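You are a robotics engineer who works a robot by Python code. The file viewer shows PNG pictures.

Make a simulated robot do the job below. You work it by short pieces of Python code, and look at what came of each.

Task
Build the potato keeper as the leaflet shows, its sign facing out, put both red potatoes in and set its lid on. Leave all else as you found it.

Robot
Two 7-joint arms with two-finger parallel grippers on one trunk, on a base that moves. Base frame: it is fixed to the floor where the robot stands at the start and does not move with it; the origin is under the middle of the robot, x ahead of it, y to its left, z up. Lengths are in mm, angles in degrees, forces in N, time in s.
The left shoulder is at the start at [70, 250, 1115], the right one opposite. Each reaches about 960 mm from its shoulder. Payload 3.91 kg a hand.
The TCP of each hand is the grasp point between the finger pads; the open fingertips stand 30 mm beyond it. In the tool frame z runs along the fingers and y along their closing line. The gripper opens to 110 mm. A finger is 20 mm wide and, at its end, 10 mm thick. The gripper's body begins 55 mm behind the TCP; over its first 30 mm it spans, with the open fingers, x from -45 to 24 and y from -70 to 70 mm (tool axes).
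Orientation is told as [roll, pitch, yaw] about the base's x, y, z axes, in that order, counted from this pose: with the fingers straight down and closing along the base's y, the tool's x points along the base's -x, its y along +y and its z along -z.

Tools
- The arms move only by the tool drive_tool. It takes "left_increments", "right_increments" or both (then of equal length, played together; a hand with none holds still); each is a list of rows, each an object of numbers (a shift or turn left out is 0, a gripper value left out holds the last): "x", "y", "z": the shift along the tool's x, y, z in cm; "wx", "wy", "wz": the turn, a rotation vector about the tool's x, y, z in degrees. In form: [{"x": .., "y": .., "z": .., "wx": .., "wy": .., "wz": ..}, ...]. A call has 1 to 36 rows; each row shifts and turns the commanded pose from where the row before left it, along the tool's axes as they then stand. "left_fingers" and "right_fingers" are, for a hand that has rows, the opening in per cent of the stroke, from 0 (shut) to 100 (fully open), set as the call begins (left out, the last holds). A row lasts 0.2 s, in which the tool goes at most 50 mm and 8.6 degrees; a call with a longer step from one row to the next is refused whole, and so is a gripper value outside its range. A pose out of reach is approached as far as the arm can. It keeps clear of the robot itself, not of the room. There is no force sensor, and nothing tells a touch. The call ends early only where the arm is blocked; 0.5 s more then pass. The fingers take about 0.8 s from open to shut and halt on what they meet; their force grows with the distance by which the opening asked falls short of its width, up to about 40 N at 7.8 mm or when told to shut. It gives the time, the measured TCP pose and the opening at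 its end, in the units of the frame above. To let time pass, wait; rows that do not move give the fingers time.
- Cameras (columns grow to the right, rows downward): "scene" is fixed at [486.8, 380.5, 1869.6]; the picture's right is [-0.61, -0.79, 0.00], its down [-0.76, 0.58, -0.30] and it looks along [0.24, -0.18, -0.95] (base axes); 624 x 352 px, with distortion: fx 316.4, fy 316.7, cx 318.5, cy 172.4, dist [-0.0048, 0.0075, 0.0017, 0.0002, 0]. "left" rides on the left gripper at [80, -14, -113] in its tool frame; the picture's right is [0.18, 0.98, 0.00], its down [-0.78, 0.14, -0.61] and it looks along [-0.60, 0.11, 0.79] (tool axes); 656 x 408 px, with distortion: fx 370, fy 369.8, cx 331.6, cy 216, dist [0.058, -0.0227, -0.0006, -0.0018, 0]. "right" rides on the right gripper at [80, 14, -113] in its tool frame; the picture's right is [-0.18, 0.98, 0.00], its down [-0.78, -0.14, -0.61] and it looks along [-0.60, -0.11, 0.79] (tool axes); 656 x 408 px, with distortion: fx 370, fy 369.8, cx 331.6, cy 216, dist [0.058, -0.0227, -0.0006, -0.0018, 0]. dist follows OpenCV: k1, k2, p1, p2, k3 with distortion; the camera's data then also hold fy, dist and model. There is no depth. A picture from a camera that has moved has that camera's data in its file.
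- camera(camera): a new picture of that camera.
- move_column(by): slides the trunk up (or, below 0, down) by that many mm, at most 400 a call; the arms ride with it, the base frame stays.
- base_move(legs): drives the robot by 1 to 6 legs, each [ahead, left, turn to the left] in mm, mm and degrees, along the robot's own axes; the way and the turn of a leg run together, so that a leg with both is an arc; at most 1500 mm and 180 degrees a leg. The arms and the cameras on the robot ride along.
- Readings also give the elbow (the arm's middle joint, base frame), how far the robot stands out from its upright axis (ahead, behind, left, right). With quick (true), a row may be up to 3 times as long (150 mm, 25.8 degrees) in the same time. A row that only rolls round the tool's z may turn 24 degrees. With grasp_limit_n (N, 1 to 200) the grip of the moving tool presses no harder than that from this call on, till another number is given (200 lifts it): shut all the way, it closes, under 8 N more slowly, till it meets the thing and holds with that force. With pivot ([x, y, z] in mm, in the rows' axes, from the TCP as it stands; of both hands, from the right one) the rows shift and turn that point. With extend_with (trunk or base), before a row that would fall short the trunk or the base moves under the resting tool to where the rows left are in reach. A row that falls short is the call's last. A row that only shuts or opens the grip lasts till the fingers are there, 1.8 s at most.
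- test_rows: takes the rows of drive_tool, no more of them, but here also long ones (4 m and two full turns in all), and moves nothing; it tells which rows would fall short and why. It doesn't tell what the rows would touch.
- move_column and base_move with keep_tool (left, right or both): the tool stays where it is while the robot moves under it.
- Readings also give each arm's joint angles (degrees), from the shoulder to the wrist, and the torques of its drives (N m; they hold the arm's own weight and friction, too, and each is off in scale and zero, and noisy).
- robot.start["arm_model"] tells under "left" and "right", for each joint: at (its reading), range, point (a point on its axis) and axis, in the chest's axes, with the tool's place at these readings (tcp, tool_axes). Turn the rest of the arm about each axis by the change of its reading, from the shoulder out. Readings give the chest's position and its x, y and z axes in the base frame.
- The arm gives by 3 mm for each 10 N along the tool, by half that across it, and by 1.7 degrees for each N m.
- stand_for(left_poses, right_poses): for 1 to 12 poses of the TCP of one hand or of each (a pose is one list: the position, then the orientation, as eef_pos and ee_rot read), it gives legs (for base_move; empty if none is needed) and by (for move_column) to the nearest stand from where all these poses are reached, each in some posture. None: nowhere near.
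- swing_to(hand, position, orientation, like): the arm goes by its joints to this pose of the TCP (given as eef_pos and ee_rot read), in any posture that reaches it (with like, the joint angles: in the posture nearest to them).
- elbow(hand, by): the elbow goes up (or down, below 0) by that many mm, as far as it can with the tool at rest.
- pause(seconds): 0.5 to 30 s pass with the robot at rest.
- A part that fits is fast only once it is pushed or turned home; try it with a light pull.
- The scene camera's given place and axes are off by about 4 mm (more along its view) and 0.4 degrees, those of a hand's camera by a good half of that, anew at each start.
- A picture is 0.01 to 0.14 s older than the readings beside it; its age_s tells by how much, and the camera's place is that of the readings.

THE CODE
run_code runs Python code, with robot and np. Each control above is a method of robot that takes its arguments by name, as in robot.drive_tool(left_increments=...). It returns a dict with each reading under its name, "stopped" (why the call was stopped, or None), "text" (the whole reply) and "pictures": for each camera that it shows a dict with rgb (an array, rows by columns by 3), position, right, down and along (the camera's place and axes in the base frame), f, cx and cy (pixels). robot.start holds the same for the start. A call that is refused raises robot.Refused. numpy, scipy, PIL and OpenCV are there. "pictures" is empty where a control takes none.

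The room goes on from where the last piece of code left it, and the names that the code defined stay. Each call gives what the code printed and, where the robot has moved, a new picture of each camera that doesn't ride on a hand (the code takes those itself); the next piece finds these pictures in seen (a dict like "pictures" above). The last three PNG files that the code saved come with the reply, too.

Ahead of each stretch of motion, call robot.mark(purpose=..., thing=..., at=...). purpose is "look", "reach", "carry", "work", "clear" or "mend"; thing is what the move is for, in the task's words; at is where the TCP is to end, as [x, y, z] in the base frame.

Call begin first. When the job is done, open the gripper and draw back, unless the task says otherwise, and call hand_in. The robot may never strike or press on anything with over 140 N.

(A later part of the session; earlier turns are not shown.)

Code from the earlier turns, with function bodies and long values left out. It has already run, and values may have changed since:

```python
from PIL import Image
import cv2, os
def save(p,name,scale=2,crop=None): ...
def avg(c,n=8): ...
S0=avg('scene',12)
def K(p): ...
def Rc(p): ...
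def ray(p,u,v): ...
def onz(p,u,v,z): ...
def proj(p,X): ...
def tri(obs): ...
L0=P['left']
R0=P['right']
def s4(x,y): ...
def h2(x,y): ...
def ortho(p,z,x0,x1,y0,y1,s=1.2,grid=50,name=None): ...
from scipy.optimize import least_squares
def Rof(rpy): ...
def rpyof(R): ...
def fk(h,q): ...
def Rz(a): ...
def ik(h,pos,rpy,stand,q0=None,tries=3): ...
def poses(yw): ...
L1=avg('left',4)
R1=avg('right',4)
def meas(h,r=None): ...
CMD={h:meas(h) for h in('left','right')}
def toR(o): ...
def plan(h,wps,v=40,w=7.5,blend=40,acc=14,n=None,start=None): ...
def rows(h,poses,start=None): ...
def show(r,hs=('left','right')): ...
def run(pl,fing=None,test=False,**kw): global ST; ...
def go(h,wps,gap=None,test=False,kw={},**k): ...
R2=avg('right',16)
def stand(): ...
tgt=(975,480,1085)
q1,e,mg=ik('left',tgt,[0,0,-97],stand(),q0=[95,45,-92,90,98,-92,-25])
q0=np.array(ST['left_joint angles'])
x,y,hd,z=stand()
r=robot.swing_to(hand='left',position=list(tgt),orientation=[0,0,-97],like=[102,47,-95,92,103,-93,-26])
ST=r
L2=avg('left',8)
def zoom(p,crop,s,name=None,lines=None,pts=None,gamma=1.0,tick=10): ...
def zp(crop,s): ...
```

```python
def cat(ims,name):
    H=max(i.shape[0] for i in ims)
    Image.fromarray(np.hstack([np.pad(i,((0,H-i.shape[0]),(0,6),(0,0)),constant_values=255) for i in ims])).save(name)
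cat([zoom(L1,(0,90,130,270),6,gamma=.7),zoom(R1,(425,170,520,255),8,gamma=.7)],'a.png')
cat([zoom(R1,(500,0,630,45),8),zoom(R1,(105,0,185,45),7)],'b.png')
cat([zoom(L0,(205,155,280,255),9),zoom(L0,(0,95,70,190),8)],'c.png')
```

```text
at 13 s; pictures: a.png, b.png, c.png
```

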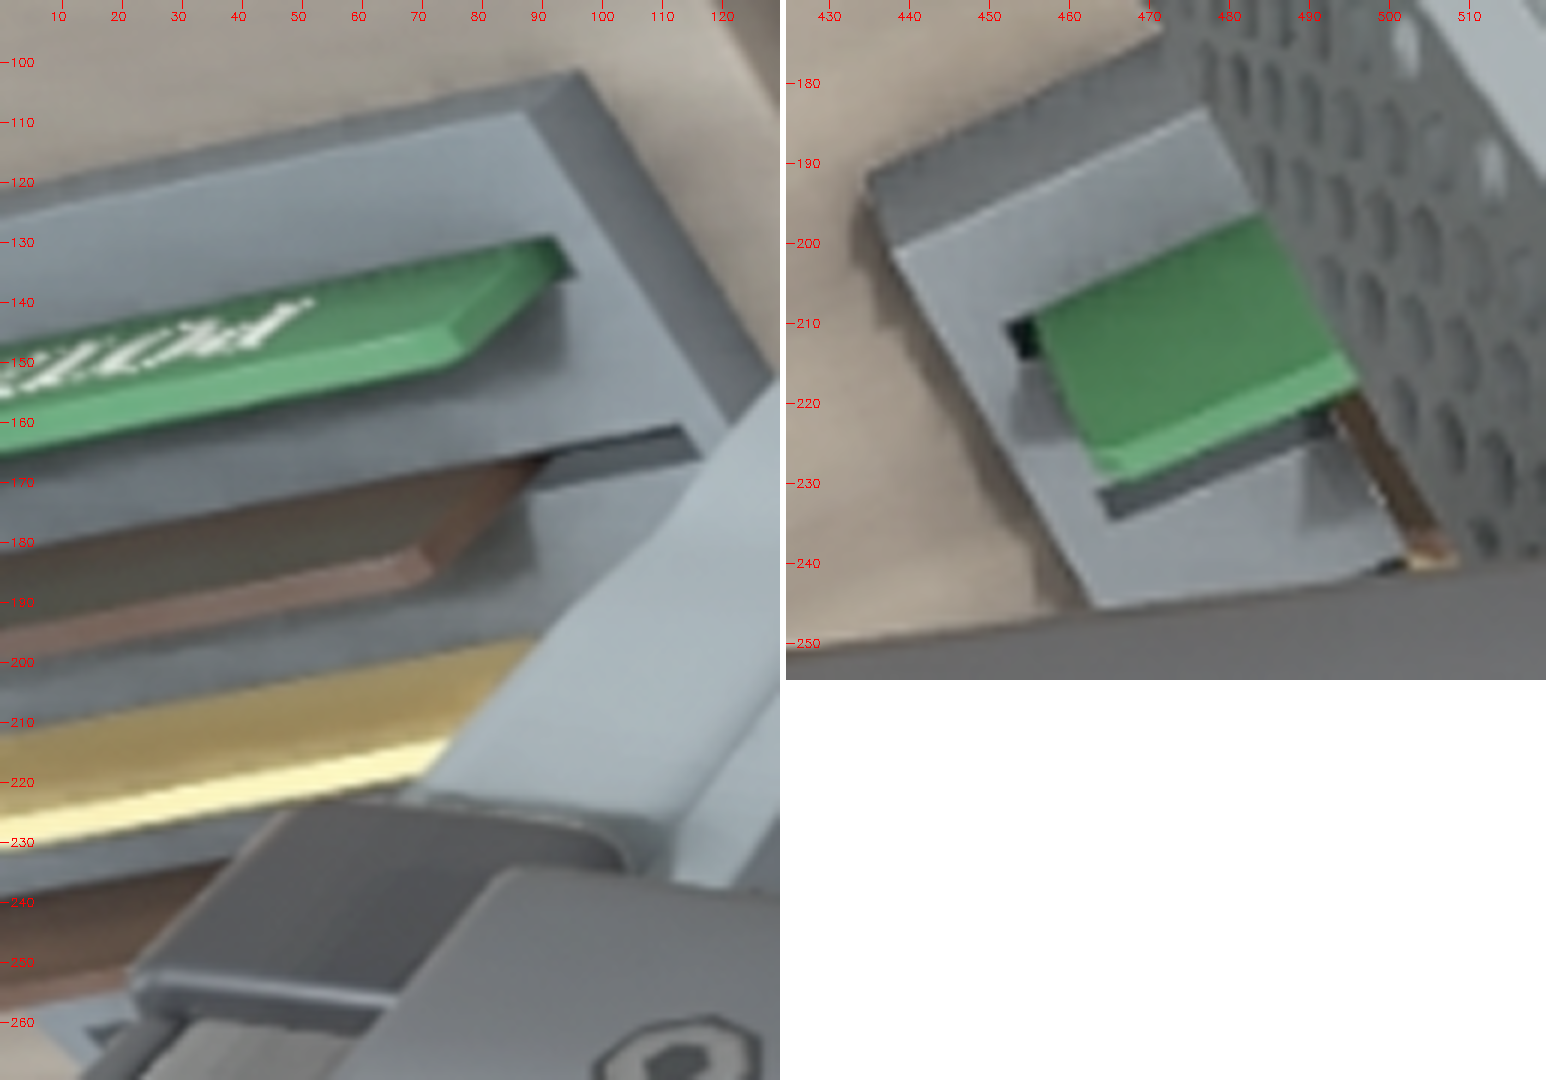

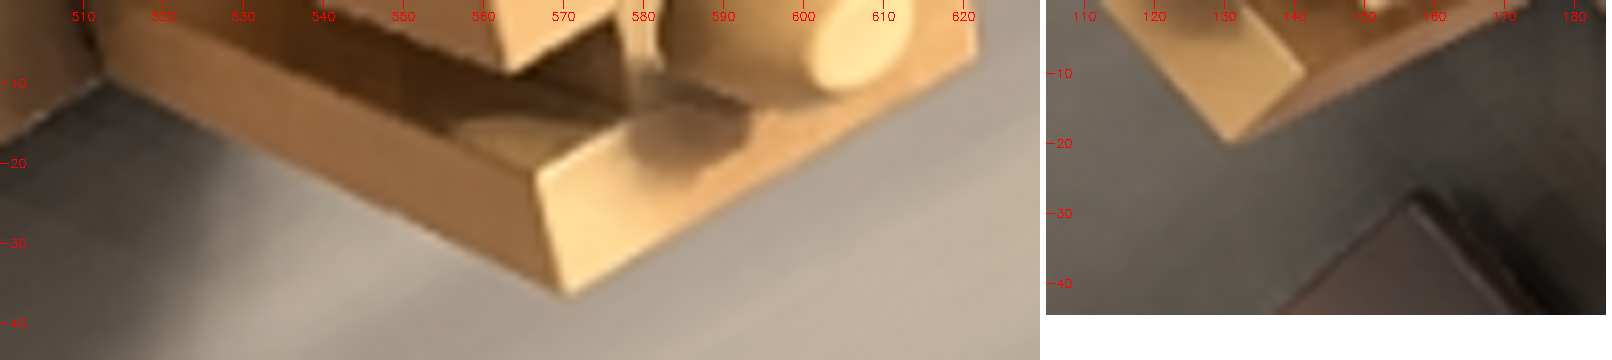

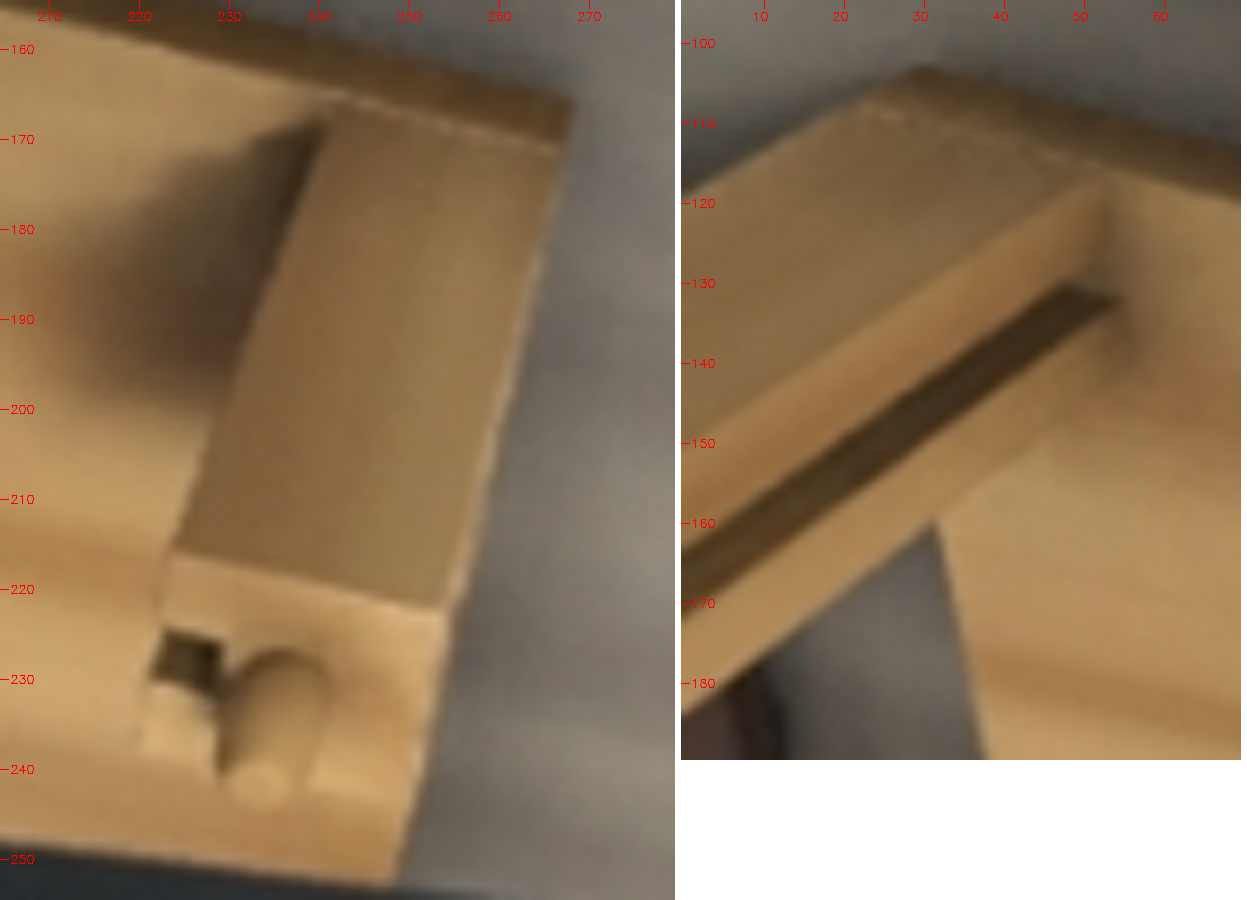

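```python
PICS={'S0':('scene',S0),'L0':('left',L0),'R0':('right',R0),'L1':('left',L1),'R1':('right',R1),'L2':('left',L2),'R2':('right',R2)}
PR={} # name: [value, prior, sigma]
def par(n,v,s): PR[n]=[v,v,s]
for n,v,s in [('zt',852,20),('kx',640,20),('ky',360,20),('kw',-7,5),('A',92,10),('B',122,10),('tb',10,5),('H',92,10),('pw',28,5),('go',10,3),('gw',9,3),('gd',8,3),('ph',14,5),('pa',10,5),
  ('rx',900,20),('ry',405,20),('rw',-7,5),('rp',37,3),('sl',104,5),('sw',7,2),('rh',15,8),('bz',50,10),('bt',6,2),('Ll',102,6),('Ls',72,6),('ch',3,2),('cv',3,2)]: par(n,v,s)
for i in range(8): par(f'bx{i}',0,.5);par(f'by{i}',0,4);par(f'bw{i}',0,.2)
for c,sp,sr in [('scene',4,.4),('left',1.8,.2),('right',1.8,.2)]:
    for j in range(3): par(f'{c}p{j}',0,sp);par(f'{c}r{j}',0,sr)
def addpic(n,c,p):
    PICS[n]=(c,p)
    if c!='scene':
        for j in range(3): par(f'{n}p{j}',0,.3);par(f'{n}r{j}',0,.06)
for n,(c,p) in list(PICS.items()): addpic(n,c,p)
def G(): return {k:v[0] for k,v in PR.items()}
def corr(c,p,g=None,n=None):
    g=g or G();R=Rc(p);dp=np.array([g[f'{c}p{j}'] for j in range(3)]);dr=np.array([g[f'{c}r{j}'] for j in range(3)])
    if n and c!='scene':
        dp=dp+[g[f'{n}p{j}'] for j in range(3)];dr=dr+[g[f'{n}r{j}'] for j in range(3)]
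    R2_=cv2.Rodrigues(np.radians(dr))[0].T@R
    q=dict(p);q['position']=np.array(p['position'])+R.T@dp;q['right'],q['down'],q['along']=R2_;return q
def cp(n,g=None): return corr(*PICS[n],g,n)
def rot2(a,x,y): c,s=np.cos(np.radians(a)),np.sin(np.radians(a));return c*x-s*y,s*x+c*y
def KP(g,sx,sy,a,b,z):
    e={'0':0,'P':g['pw'],'o':g['go'],'i':g['go']+g['gw'],'d':g['pw']-g['gd'],'c':g['go']+g['gw']/2,'p':g['pa']}
    zz={'T':g['zt']+g['tb']+g['H'],'F':g['zt']+g['tb'],'G':g['zt'],'K':g['zt']+g['tb']+g['H']+g['ph']}[z]
    x,y=rot2(g['kw'],sx*(g['A']-e[a]),sy*(g['B']-e[b]));return np.array([g['kx']+x,g['ky']+y,zz])
def SP(g,i,sx,sy):
    x,y=rot2(g['rw'],i*g['rp']+sx*g['sw']/2,sy*g['sl']);return np.array([g['rx']+x,g['ry']+y,g['zt']+g['rh']])
LONG={0,3,6,7}
def BP(g,i,sx,sy,low=0):
    L=g['Ll'] if i in LONG else g['Ls']
    a,b=rot2(g[f'bw{i}'],sx*g['bt']/2,sy*(L-(0 if low else g['ch'])))
    x,y=rot2(g['rw'],i*g['rp']+g[f'bx{i}']+a,g[f'by{i}']+b);return np.array([g['rx']+x,g['ry']+y,g['zt']+g['bz']-(g['cv'] if low==1 else low)])
OBS=[]
def ob(n,crop,s,items,sig=.5,off=0):
    f=zp(crop,s)
    for fn,args,xy in items: OBS.append((n,fn,args,np.array(f(xy[0]-off,xy[1])),sig))
def k_(sx,sy,d): return [(KP,(sx,sy,*k),v) for k,v in d.items()]
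ob('R1',(255,100),10,k_(1,-1,{'00T':(362,979),'P0T':(142,735),'0PT':(641,815),'PPT':(428,558),'PoT':(245,677),'doT':(302,734),'PiT':(327,622),'diT':(375,690),'oPT':(570,733),'odT':(503,771),'iPT':(505,650),'idT':(435,700),'PPF':(497,90),'P0F':(275,240),'PoF':(352,190),'0PF':(672,305),'oPF':(610,237),'ppK':(372,882)}),.4)
ob('R1',(500,0),8,k_(1,1,{'00T':(977,60),'0PT':(567,297),'oPT':(535,174),'iPT':(508,75),'0PF':(105,80)}))
ob('R1',(105,0),7,k_(-1,-1,{'P0T':(185,146),'PoT':(260,72)}))
ob('L0',(205,155),9,k_(-1,1,{'00T':(447,612),'0PT':(171,550),'oPT':(162,630),'odT':(224,640),'iPT':(148,682),'PPT':(141,750),'00F':(562,153),'0PF':(333,97),'00G':(576,100)}),.6)
ob('L0',(0,95),8,k_(-1,-1,{'00G':(244,64),'00F':(181,104),'0PF':(434,172),'oPF':(384,283)}),.8)
ob('R0',(0,0),2,k_(-1,-1,{'00G':(1168,225),'P0T':(1282,392),'P0F':(1160,297)}),1.2)
ob('L2',(0,0),2.4,k_(1,1,{'00G':(122,118),'00F':(103,125),'0PF':(119,212)}),1.)
ob('S0',(230,140),8,k_(1,1,{'00T':(85,635),'0PT':(152,594)})+k_(1,-1,{'00T':(662,303),'0PT':(597,345)})+k_(-1,-1,{'00T':(918,727),'P0T':(876,657)})+k_(-1,1,{'00T':(322,1092),'P0T':(280,1017)}),.5)
def s_(sy,d): return [(SP,(i,sx,sy),v[j]) for i,v in d.items() for j,sx in enumerate((-1,1)) if j<len(v)]
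def b_(sy,low,d): return [(BP,(i,sx,sy,low),v[j]) for i,v in d.items() for j,sx in enumerate((-1,1)) if j<len(v)]
ob('L2',(225,5),7,s_(1,{0:[(162,80),(235,97)],1:[(493,156),(561,173)],2:[(809,230),(876,245)],3:[(1116,298),(1181,311)]})+b_(1,0,{0:[(118,218),(172,226)],1:[(437,587),(485,595)],3:[(1143,445),(1191,455)]})+b_(1,1,{0:[(128,178),(180,186)],1:[(443,555),(492,562)],2:[(760,612),(810,620)],3:[(1148,408),(1196,417)]}),.4)
ob('L2',(400,45),7,s_(1,{4:[(190,85),(255,95)],5:[(481,147),(546,158)],6:[(766,206),(828,217)],7:[(1046,265),(1107,276)]})+b_(1,0,{4:[(141,498),(184,505)],6:[(855,365),(896,372)]})+b_(1,1,{4:[(143,459),(190,466)],5:[(432,517),(481,523)],6:[(857,327),(902,333)],7:[(1147,390),(1199,397)]}),.4)
ob('L2',(215,195),6,s_(-1,{1:[(331,185),(371,191)],2:[(523,215),(561,221)],4:[(893,273),(929,279)],5:[(1074,301),(1108,305)],3:[(708,243)],6:[(1252,328)]})+b_(-1,0,{0:[(105,242),(140,246)],1:[(336,144),(369,148)],2:[(547,179),(583,183)],3:[(721,334),(753,338)],4:[(962,240),(993,244)],5:[(1163,276),(1198,280)],6:[(1295,420),(1327,424)],7:[(1480,453),(1515,456)]}),.4)
ob('L1',(0,90),6,s_(1,{0:[(552,235),(578,277)],1:[(681,424),(704,457)]})+b_(1,1,{0:[(447,325),(468,355)],1:[(417,547),(432,575)]}),.6)
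ob('R1',(425,170),8,s_(-1,{0:[(1003,323),(1018,361)],1:[(1096,490),(1112,522)]})+b_(-1,0,{0:[(1112,458),(1122,484)]}),.6,786)
ob('S0',(165,85),9,[(SP,(i,0,sy),v[j]) for i,v in {1:[(340,846),(848,594)],2:[(302,766),(806,514)],4:[(224,603),(722,357)],5:[(187,526),(683,285)]}.items() for j,sy in enumerate((1,-1))],.5)
EOBS=[] # edge observations: (pic, fn giving the two 3D ends, t, pixel, normal, sigma)
def fit(verbose=True,free=None):
    ks=[k for k in PR if free is None or free(k)];g0=G();pri=np.array([PR[k][1] for k in ks],float);sg=np.array([PR[k][2] for k in ks],float)
    byp={}
    for o in OBS: byp.setdefault(o[0],[]).append(o)
    bye={}
    for o in EOBS: bye.setdefault(o[0],[]).append(o)
    def res(x,det=False):
        g=dict(g0);g.update(zip(ks,x));out=[];dd={}
        for n in set(byp)|set(bye):
            c=cp(n,g)
            if n in byp:
                os_=byp[n];e=proj(c,[o[1](g,*o[2]) for o in os_])-np.array([o[3] for o in os_]);dd[n]=e
                out.append((e/np.array([o[4] for o in os_])[:,None]).ravel())
            if n in bye:
                X=[];U=[];N=[];S=[]
                for _,ed,t,uv,nn,s in bye[n]:
                    a=ed[0][0](g,*ed[0][1]);b=ed[1][0](g,*ed[1][1]);X.append(a+np.outer(t,b-a));U.append(uv);N.append(nn);S.append(np.full(len(t),s))
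                e=((proj(c,np.vstack(X))-np.vstack(U))*np.vstack(N)).sum(1);dd[n+'e']=e;out.append(e/np.concatenate(S))
        return dd if det else np.concatenate(out+[(x-pri)/sg])
    r=least_squares(res,[PR[k][0] for k in ks],x_scale=np.minimum(sg,1),loss='soft_l1',f_scale=2,max_nfev=25)
    sd=np.sqrt(np.diag(np.linalg.inv(r.jac.T@r.jac)))
    for k,v in zip(ks,r.x): PR[k][0]=v
    if verbose:
        print(', '.join(f'{k}={v:.2f}±{s:.2f}' for k,v,s in zip(ks,r.x,sd) if not(k[0] in 'LR' and k[1].isdigit())))
        for n,e in sorted(res(r.x,True).items()): print(n,len(e),'rms',np.sqrt((e**2).mean()).round(2),'max',np.abs(e).max().round(1),[round(PR[f'{n}{a}{j}'][0],2) for a in 'pr' for j in range(3)] if f'{n}p0' in PR else '')
fit()
```

```text
zt=863.46±1.91, kx=639.23±0.65, ky=356.72±0.54, kw=-7.10±0.11, A=89.48±0.21, B=119.42±0.26, tb=13.51±0.79, H=90.37±0.49, pw=27.44±0.13, go=9.81±0.16, gw=7.91±0.20, gd=6.60±0.20, ph=12.44±4.62, pa=12.67±2.23, rx=900.46±0.64, ry=402.55±0.61, rw=-8.21±0.12, rp=36.13±0.12, sl=102.18±0.30, sw=7.67±0.14, rh=16.44±0.90, bz=47.72±0.89, bt=5.55±0.11, Ll=98.83±0.34, Ls=69.04±0.28, ch=3.14±0.17, cv=3.02±0.38, bx0=0.28±0.18, by0=-0.09±0.26, bw0=0.02±0.09, bx1=0.20±0.17, by1=-0.75±0.31, bw1=0.07±0.12, bx2=0.02±0.20, by2=-0.30±0.34, bw2=-0.00±0.13, bx3=0.01±0.19, by3=-0.25±0.27, bw3=-0.08±0.10, bx4=0.01±0.20, by4=-0.61±0.31, bw4=-0.14±0.13, bx5=0.10±0.25, by5=-0.70±0.33, bw5=0.10±0.15, bx6=0.01±0.25, by6=-0.63±0.28, bw6=-0.23±0.12, bx7=0.10±0.31, by7=-1.08±0.32, bw7=-0.08±0.14, scenep0=-0.68±2.97, scener0=0.08±0.19, scenep1=-3.12±3.28, scener1=0.13±0.17, scenep2=3.36±2.66, scener2=0.01±0.15, leftp0=0.36±0.87, leftr0=0.06±0.11, leftp1=-1.15±1.21, leftr1=0.02±0.11, leftp2=-3.11±1.45, leftr2=0.23±0.10, rightp0=3.02±0.90, rightr0=-0.10±0.11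, rightp1=1.62±1.19, rightr1=-0.13±0.11, rightp2=2.81±1.38, rightr2=0.09±0.10
L0 13 rms 1.71 max 7.1 [np.float64(0.08), np.float64(-0.12), np.float64(-0.01), np.float64(0.03), np.float64(0.03), np.float64(0.04)]
L1 8 rms 0.34 max 0.8 [np.float64(-0.03), np.float64(0.01), np.float64(-0.03), np.float64(-0.0), np.float64(-0.01), np.float64(-0.0)]
L2 71 rms 0.35 max 2.2 [np.float64(-0.04), np.float64(0.08), np.float64(-0.02), np.float64(-0.02), np.float64(-0.02), np.float64(-0.01)]
R0 3 rms 1.64 max 3.1 [np.float64(-0.08), np.float64(0.05), np.float64(0.05), np.float64(-0.01), np.float64(-0.03), np.float64(0.01)]
R1 31 rms 0.31 max 1.1 [np.float64(0.15), np.float64(-0.01), np.float64(0.01), np.float64(-0.0), np.float64(0.02), np.float64(0.0)]
S0 16 rms 0.22 max 0.5
at 13 s; pictures: none, as the robot has not moved
```

```python
def bcen(i,g=None):
    g=g or G();return (BP(g,i,0,1)+BP(g,i,0,-1))/2
def grip_pose(i,near=45,dz=5):
    g=G();L=g['Ll'] if i in LONG else g['Ls'];yaw=g['rw']+g[f'bw{i}']-90;R=Rof([0,0,yaw])
    return bcen(i)+R[:,0]*(L-near)+[0,0,dz],R
gp,gR=grip_pose(1);print(gp,rpyof(gR))
robot.mark(purpose='reach',thing='short dark slat',at=gp.round().tolist())
go('left',[(gp+[0,0,72],gR)],gap=22)
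def shot(n,c='left',k=6):
    p=avg(c,k);addpic(n,c,p);return p
L3=shot('L3')
def blines(i,g=None):
    g=g or G();out=[]
    for sx in(-1,1):
        out.append((BP(g,i,sx,1),BP(g,i,sx,-1)))
        for sy in(-1,1): out+=[(BP(g,i,sx,sy),BP(g,i,sx,sy,1)),(BP(g,i,sx,sy,1),BP(g,i,sx,sy,30))]
    for sy in(-1,1): out+=[(BP(g,i,-1,sy),BP(g,i,1,sy)),(BP(g,i,-1,sy,1),BP(g,i,1,sy,1)),(SP(g,i,-1,sy),SP(g,i,1,sy))]
    return out
zoom(cp('L3'),(150,0,620,300),3.3,'a.png',lines=sum([blines(i) for i in range(8)],[]),gamma=.7,tick=50);
```

```text
[939.70865652 420.41398293 916.17600051] [  0.           0.         -98.13567085]
left t 14.1 [938.1 418.8 987.9] [0.1, -0.3, -98.1] gap 22.3 | err [-1.6 -1.6 -0.3] [-0.31 -0.06  0.04] | q [ 99  47 -93  97  97 -93 -17] z 1113.3
at 14 s; pictures: scene, a.png
```

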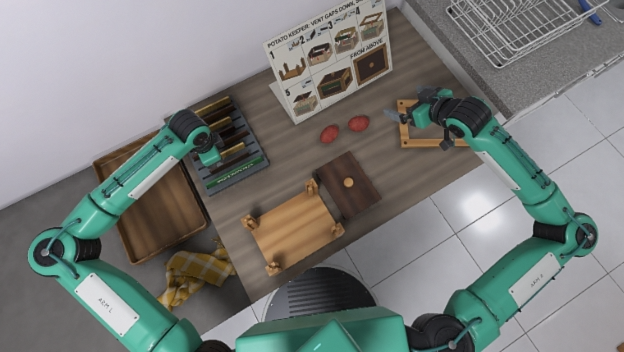

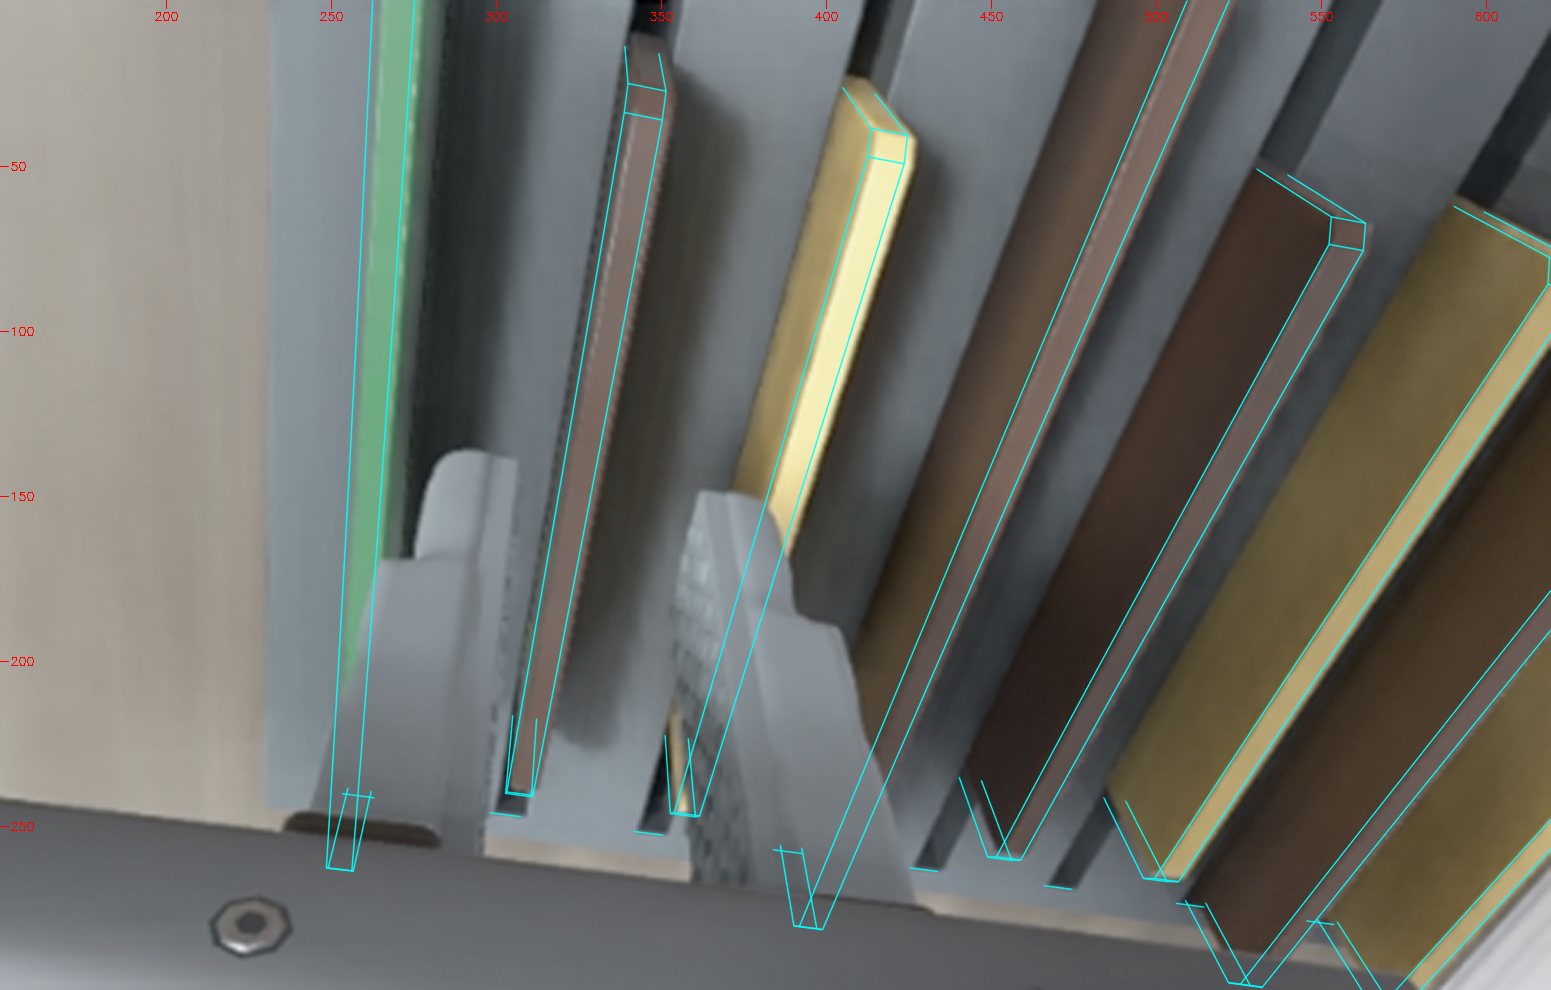

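```python
zoom(L3,(325,0,440,65),12,'a.png',gamma=.6);zoom(L3,(285,215,520,280),6.5,'b.png',gamma=.6);zoom(L3,(515,35,656,110),10,'c.png',gamma=.6);
r=robot.camera(camera='scene');print(r.keys())
```

```text
dict_keys(['stopped', 'text', 'taken', 'pictures'])
at 14 s; pictures: a.png, b.png, c.png
```

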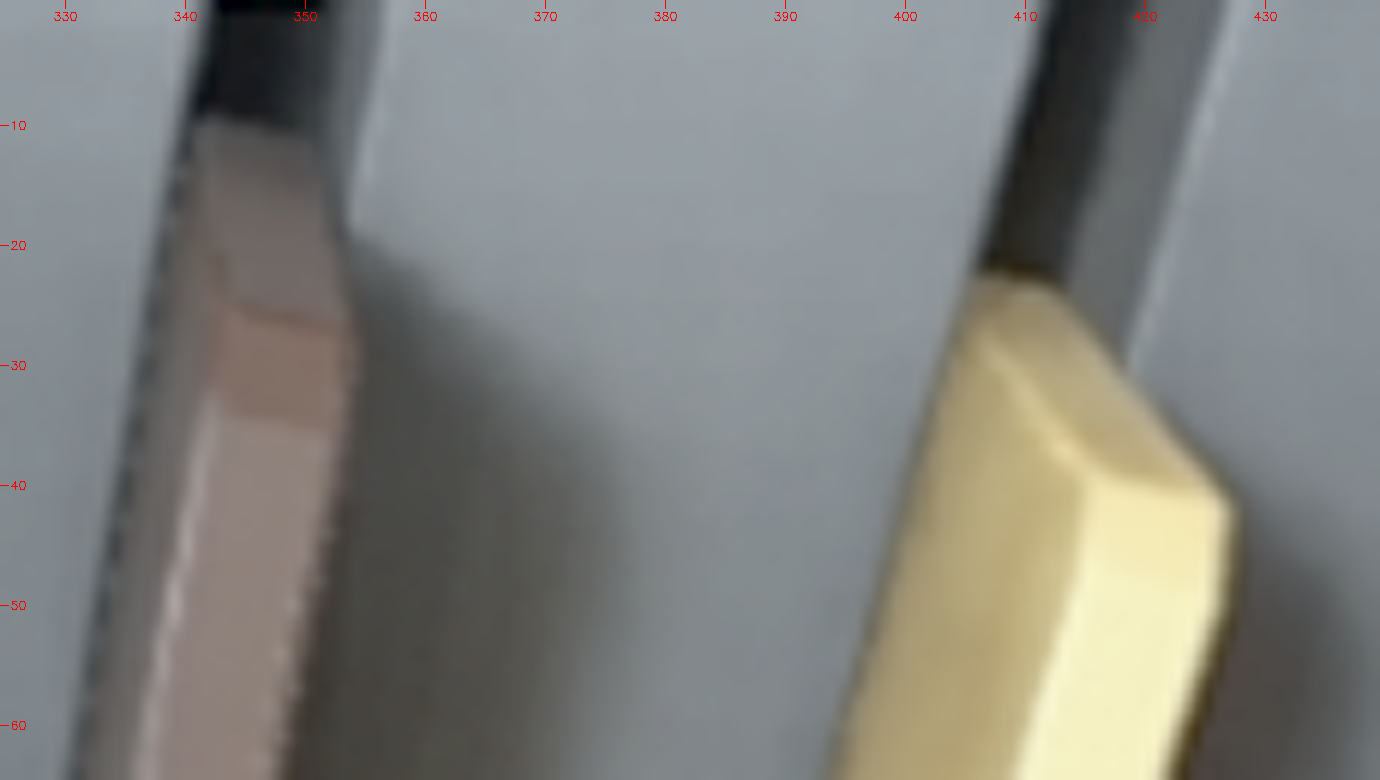

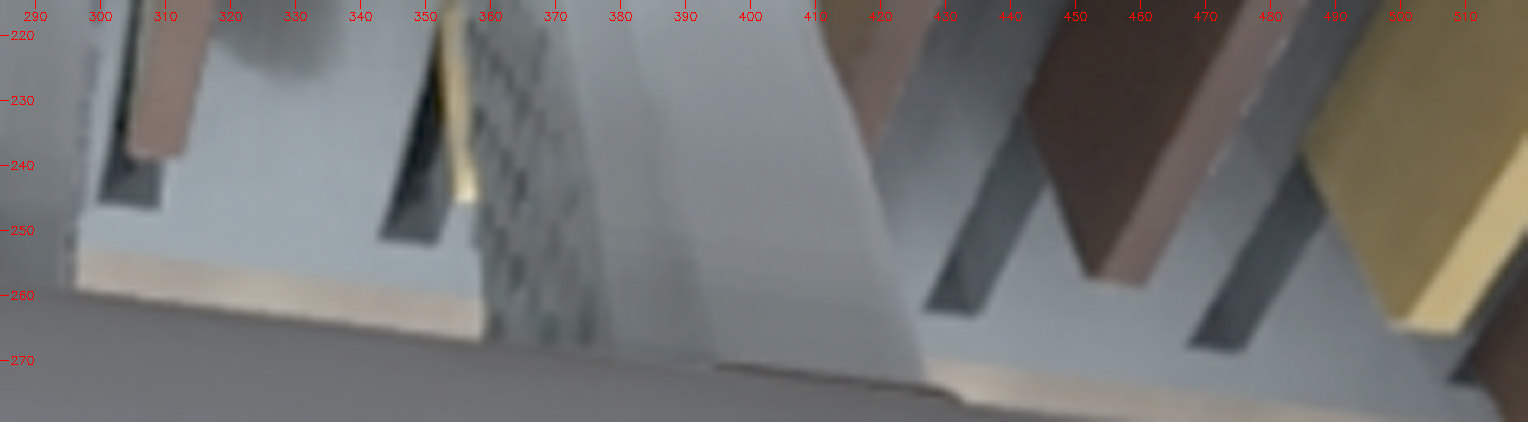

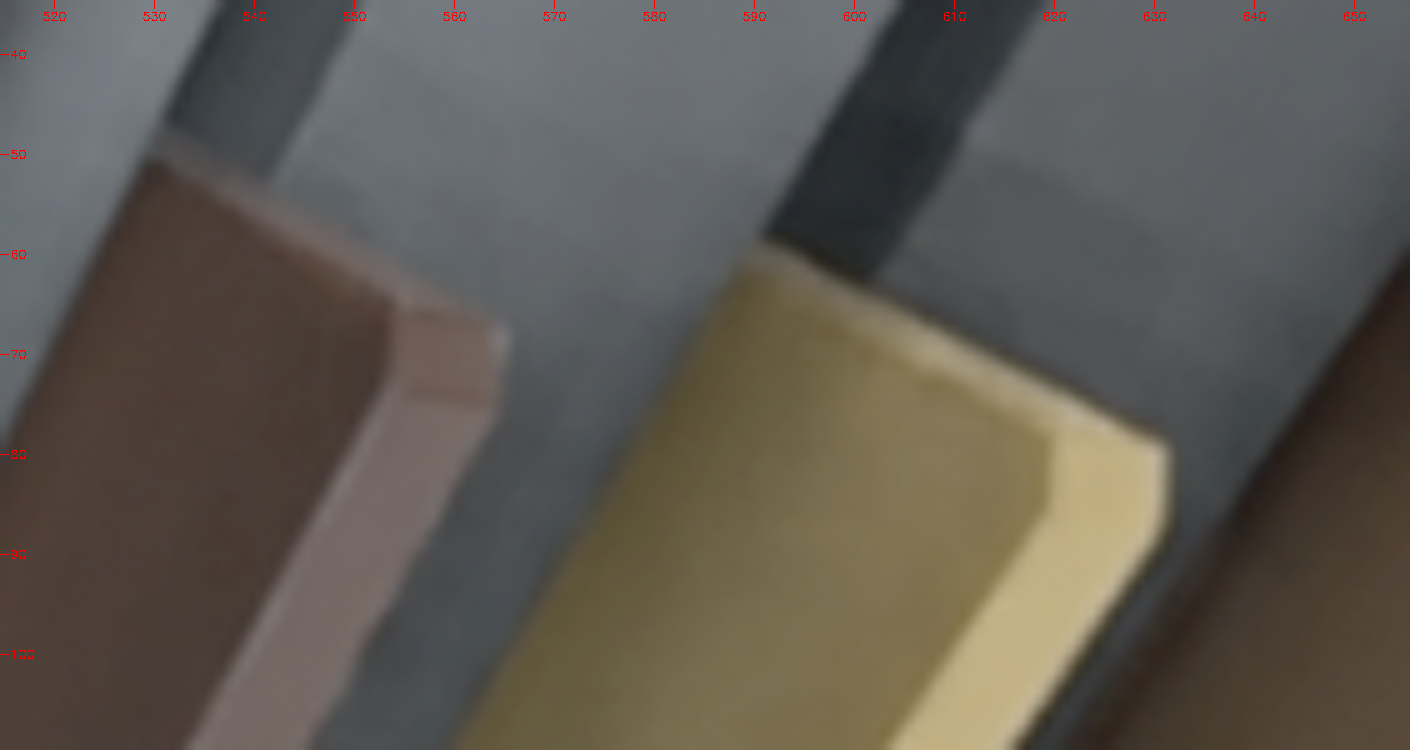

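```python
ob('L3',(325,0),12,b_(1,0,{1:[(200,410),(342,432)],2:[(1076,570),(1224,592)]})+b_(1,1,{1:[(212,302),(357,325)],2:[(1085,478),(1234,500)]}),.5)
ob('L3',(285,215),6.5,s_(-1,{1:[(98,204),(161,210)],2:[(379,240),(439,246)],4:[(922,311),(979,318)],5:[(1187,347),(1244,353)],6:[(1447,381)]})+b_(-1,0,{1:[(128,154),(182,160)],4:[(1092,281),(1143,288)],5:[(1400,329),(1454,336)]}),.4)
ob('L3',(515,35),10,b_(1,0,{4:[(388,393),(500,413)],5:[(1048,505),(1165,525)]})+b_(1,1,{4:[(393,308),(510,327)],5:[(1052,428),(1171,447)]}),.6)
OBS[:]=[o for o in OBS if not(o[0]=='L0' and o[2]==(-1,-1,'o','P','F'))]
fit()
gp,gR=grip_pose(1);print(gp,rpyof(gR))
```

```text
zt=863.32±1.88, kx=639.71±0.58, ky=356.52±0.48, kw=-7.15±0.11, A=89.49±0.21, B=119.43±0.24, tb=13.11±0.78, H=90.60±0.48, pw=27.45±0.13, go=9.77±0.16, gw=7.95±0.20, gd=6.60±0.20, ph=12.44±4.62, pa=12.67±2.23, rx=900.98±0.59, ry=402.23±0.58, rw=-8.13±0.11, rp=36.17±0.10, sl=102.32±0.26, sw=7.72±0.12, rh=16.17±0.87, bz=47.18±0.85, bt=5.79±0.09, Ll=98.96±0.27, Ls=68.99±0.22, ch=3.12±0.10, cv=2.89±0.25, bx0=0.24±0.17, by0=-0.13±0.23, bw0=0.02±0.09, bx1=0.10±0.14, by1=-0.59±0.24, bw1=-0.03±0.08, bx2=0.04±0.17, by2=-0.36±0.25, bw2=-0.04±0.12, bx3=-0.01±0.19, by3=-0.34±0.24, bw3=-0.08±0.10, bx4=-0.06±0.17, by4=-0.60±0.22, bw4=-0.18±0.10, bx5=0.02±0.21, by5=-0.65±0.23, bw5=0.04±0.11, bx6=0.08±0.25, by6=-0.75±0.25, bw6=-0.25±0.11, bx7=0.20±0.30, by7=-1.18±0.28, bw7=-0.09±0.13, scenep0=-0.75±2.96, scener0=0.10±0.19, scenep1=-3.26±3.29, scener1=0.13±0.17, scenep2=3.48±2.64, scener2=0.01±0.15, leftp0=0.08±0.77, leftr0=0.08±0.09, leftp1=-0.95±1.16, leftr1=0.07±0.09, leftp2=-3.07±1.43, leftr2=0.17±0.09, rightp0=3.17±0.87, rightr0=-0.09±0.11, rightp1=1.86±1.19, rightr1=-0.16±0.11, rightp2=3.34±1.40, rightr2=0.12±0.10
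L0 12 rms 0.32 max 0.9 [np.float64(0.04), np.float64(-0.09), np.float64(-0.04), np.float64(0.02), np.float64(0.01), np.float64(0.02)]
L1 8 rms 0.39 max 1.0 [np.float64(0.02), np.float64(-0.03), np.float64(-0.0), np.float64(0.01), np.float64(0.01), np.float64(0.0)]
L2 71 rms 0.36 max 2.0 [np.float64(0.27), np.float64(-0.01), np.float64(0.15), np.float64(-0.02), np.float64(0.03), np.float64(0.02)]
L3 31 rms 0.35 max 0.7 [np.float64(-0.36), np.float64(0.1), np.float64(-0.17), np.float64(-0.0), np.float64(-0.04), np.float64(-0.03)]
R0 3 rms 1.67 max 3.4 [np.float64(-0.08), np.float64(0.04), np.float64(0.05), np.float64(-0.01), np.float64(-0.03), np.float64(0.0)]
R1 31 rms 0.31 max 1.0 [np.float64(0.15), np.float64(0.01), np.float64(0.01), np.float64(-0.0), np.float64(0.01), np.float64(0.01)]
S0 16 rms 0.24 max 0.5 
[940.20118521 420.26061245 915.49596581] [  0.           0.         -98.16167791]
at 14 s; pictures: none, as the robot has not moved
```

```python
def sync(h): CMD[h]=meas(h)
sync('left')
go('left',[(gp+[0,0,35],gR),(gp,gR,20)],blend=10)
L4=shot('L4')
zoom(cp('L4'),(150,0,620,300),3.3,'a.png',lines=sum([blines(i) for i in range(8)],[]),gamma=.7,tick=50);
```

```text
left t 15.4 [939.  423.2 914.6] [0.1, 0.4, -98.1] gap 22.3 | err [-1.2  2.9 -0.9] [ 0.38 -0.16  0.06] | q [ 94  47 -96  98  92 -86 -17] z 1113.4
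at 15 s; pictures: scene, a.png
```

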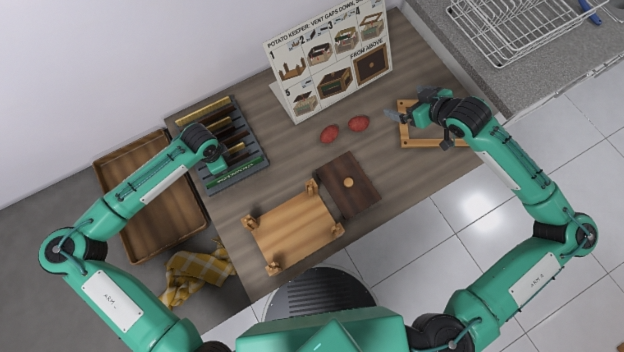

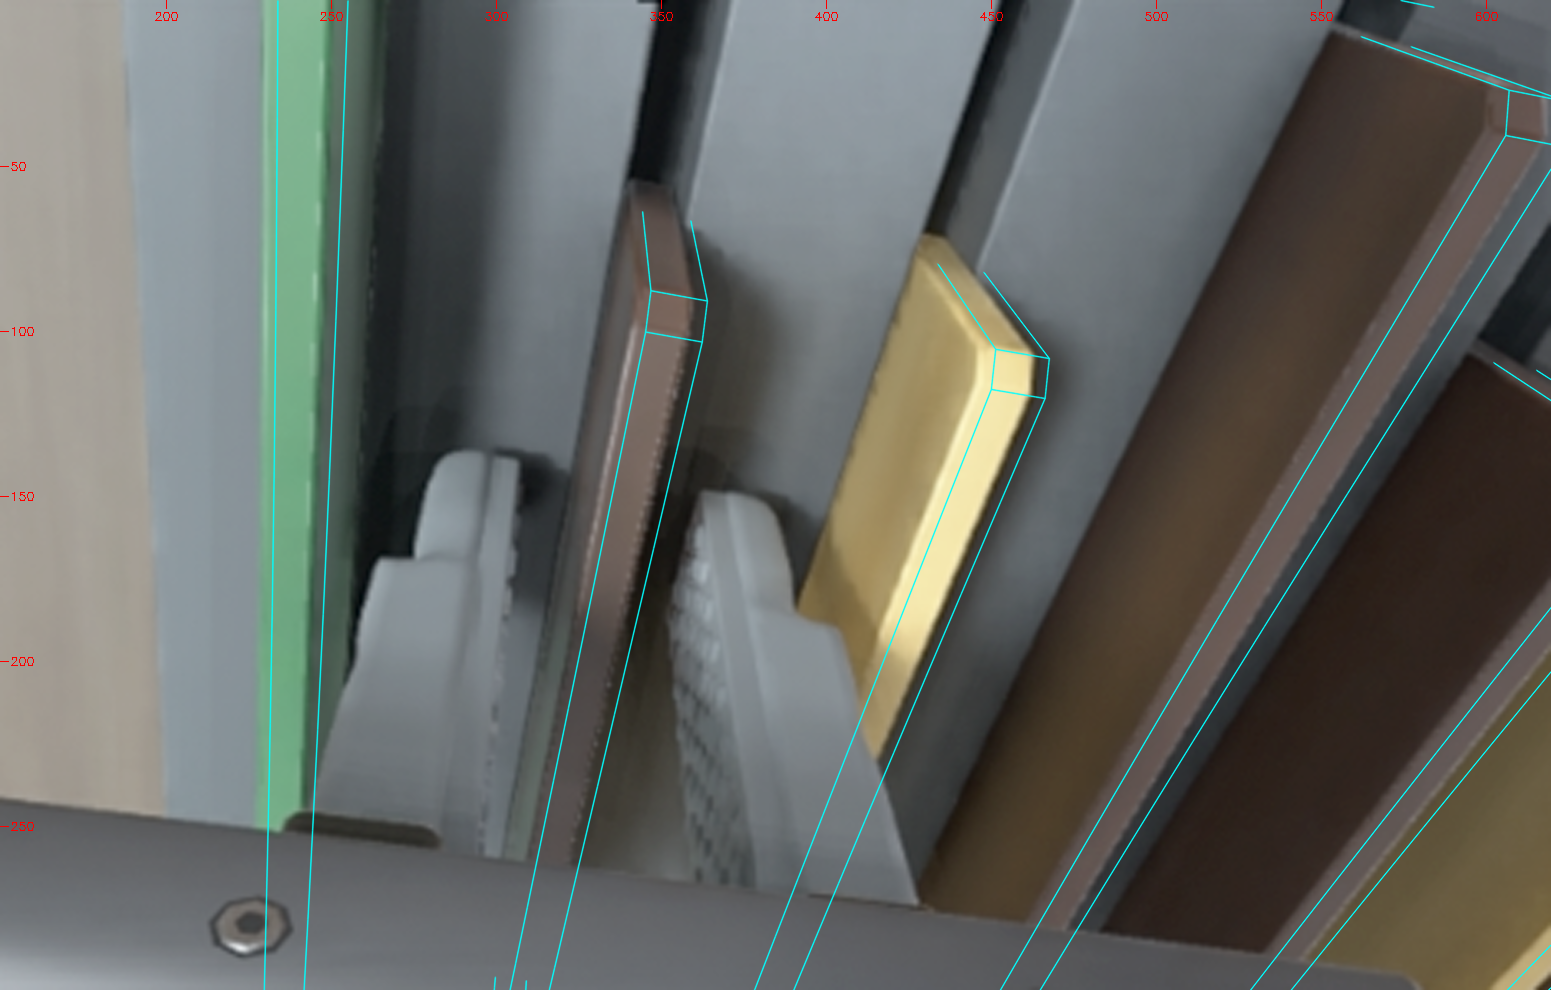

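```python
def grip(h,gap,n=1,**kw):
    global ST
    r=robot.drive_tool(**{h+'_increments':[{'x':0}]*n,h+'_fingers':float(gap/110*100)},**kw);ST=r;show(r,[h]);return r
grip('left',0)
L5=shot('L5')
cat([zoom(L4,(290,40,400,160),7,gamma=.6),zoom(L5,(290,40,400,160),7,gamma=.6)],'a.png')
zoom(L4,(420,0,640,140),7,'b.png',gamma=.6);
zoom(L5,(260,120,400,280),7,'c.png',gamma=.6);
```

```text
left t 16.2 [938.8 422.7 914.8] [0.1, 0.3, -98.1] gap 4.6 | err [-1.4  2.4 -0.7] [ 0.28 -0.14  0.06] | q [ 94  47 -96  98  92 -87 -17] z 1113.4
at 16 s; pictures: scene, a.png, b.png, c.png
```

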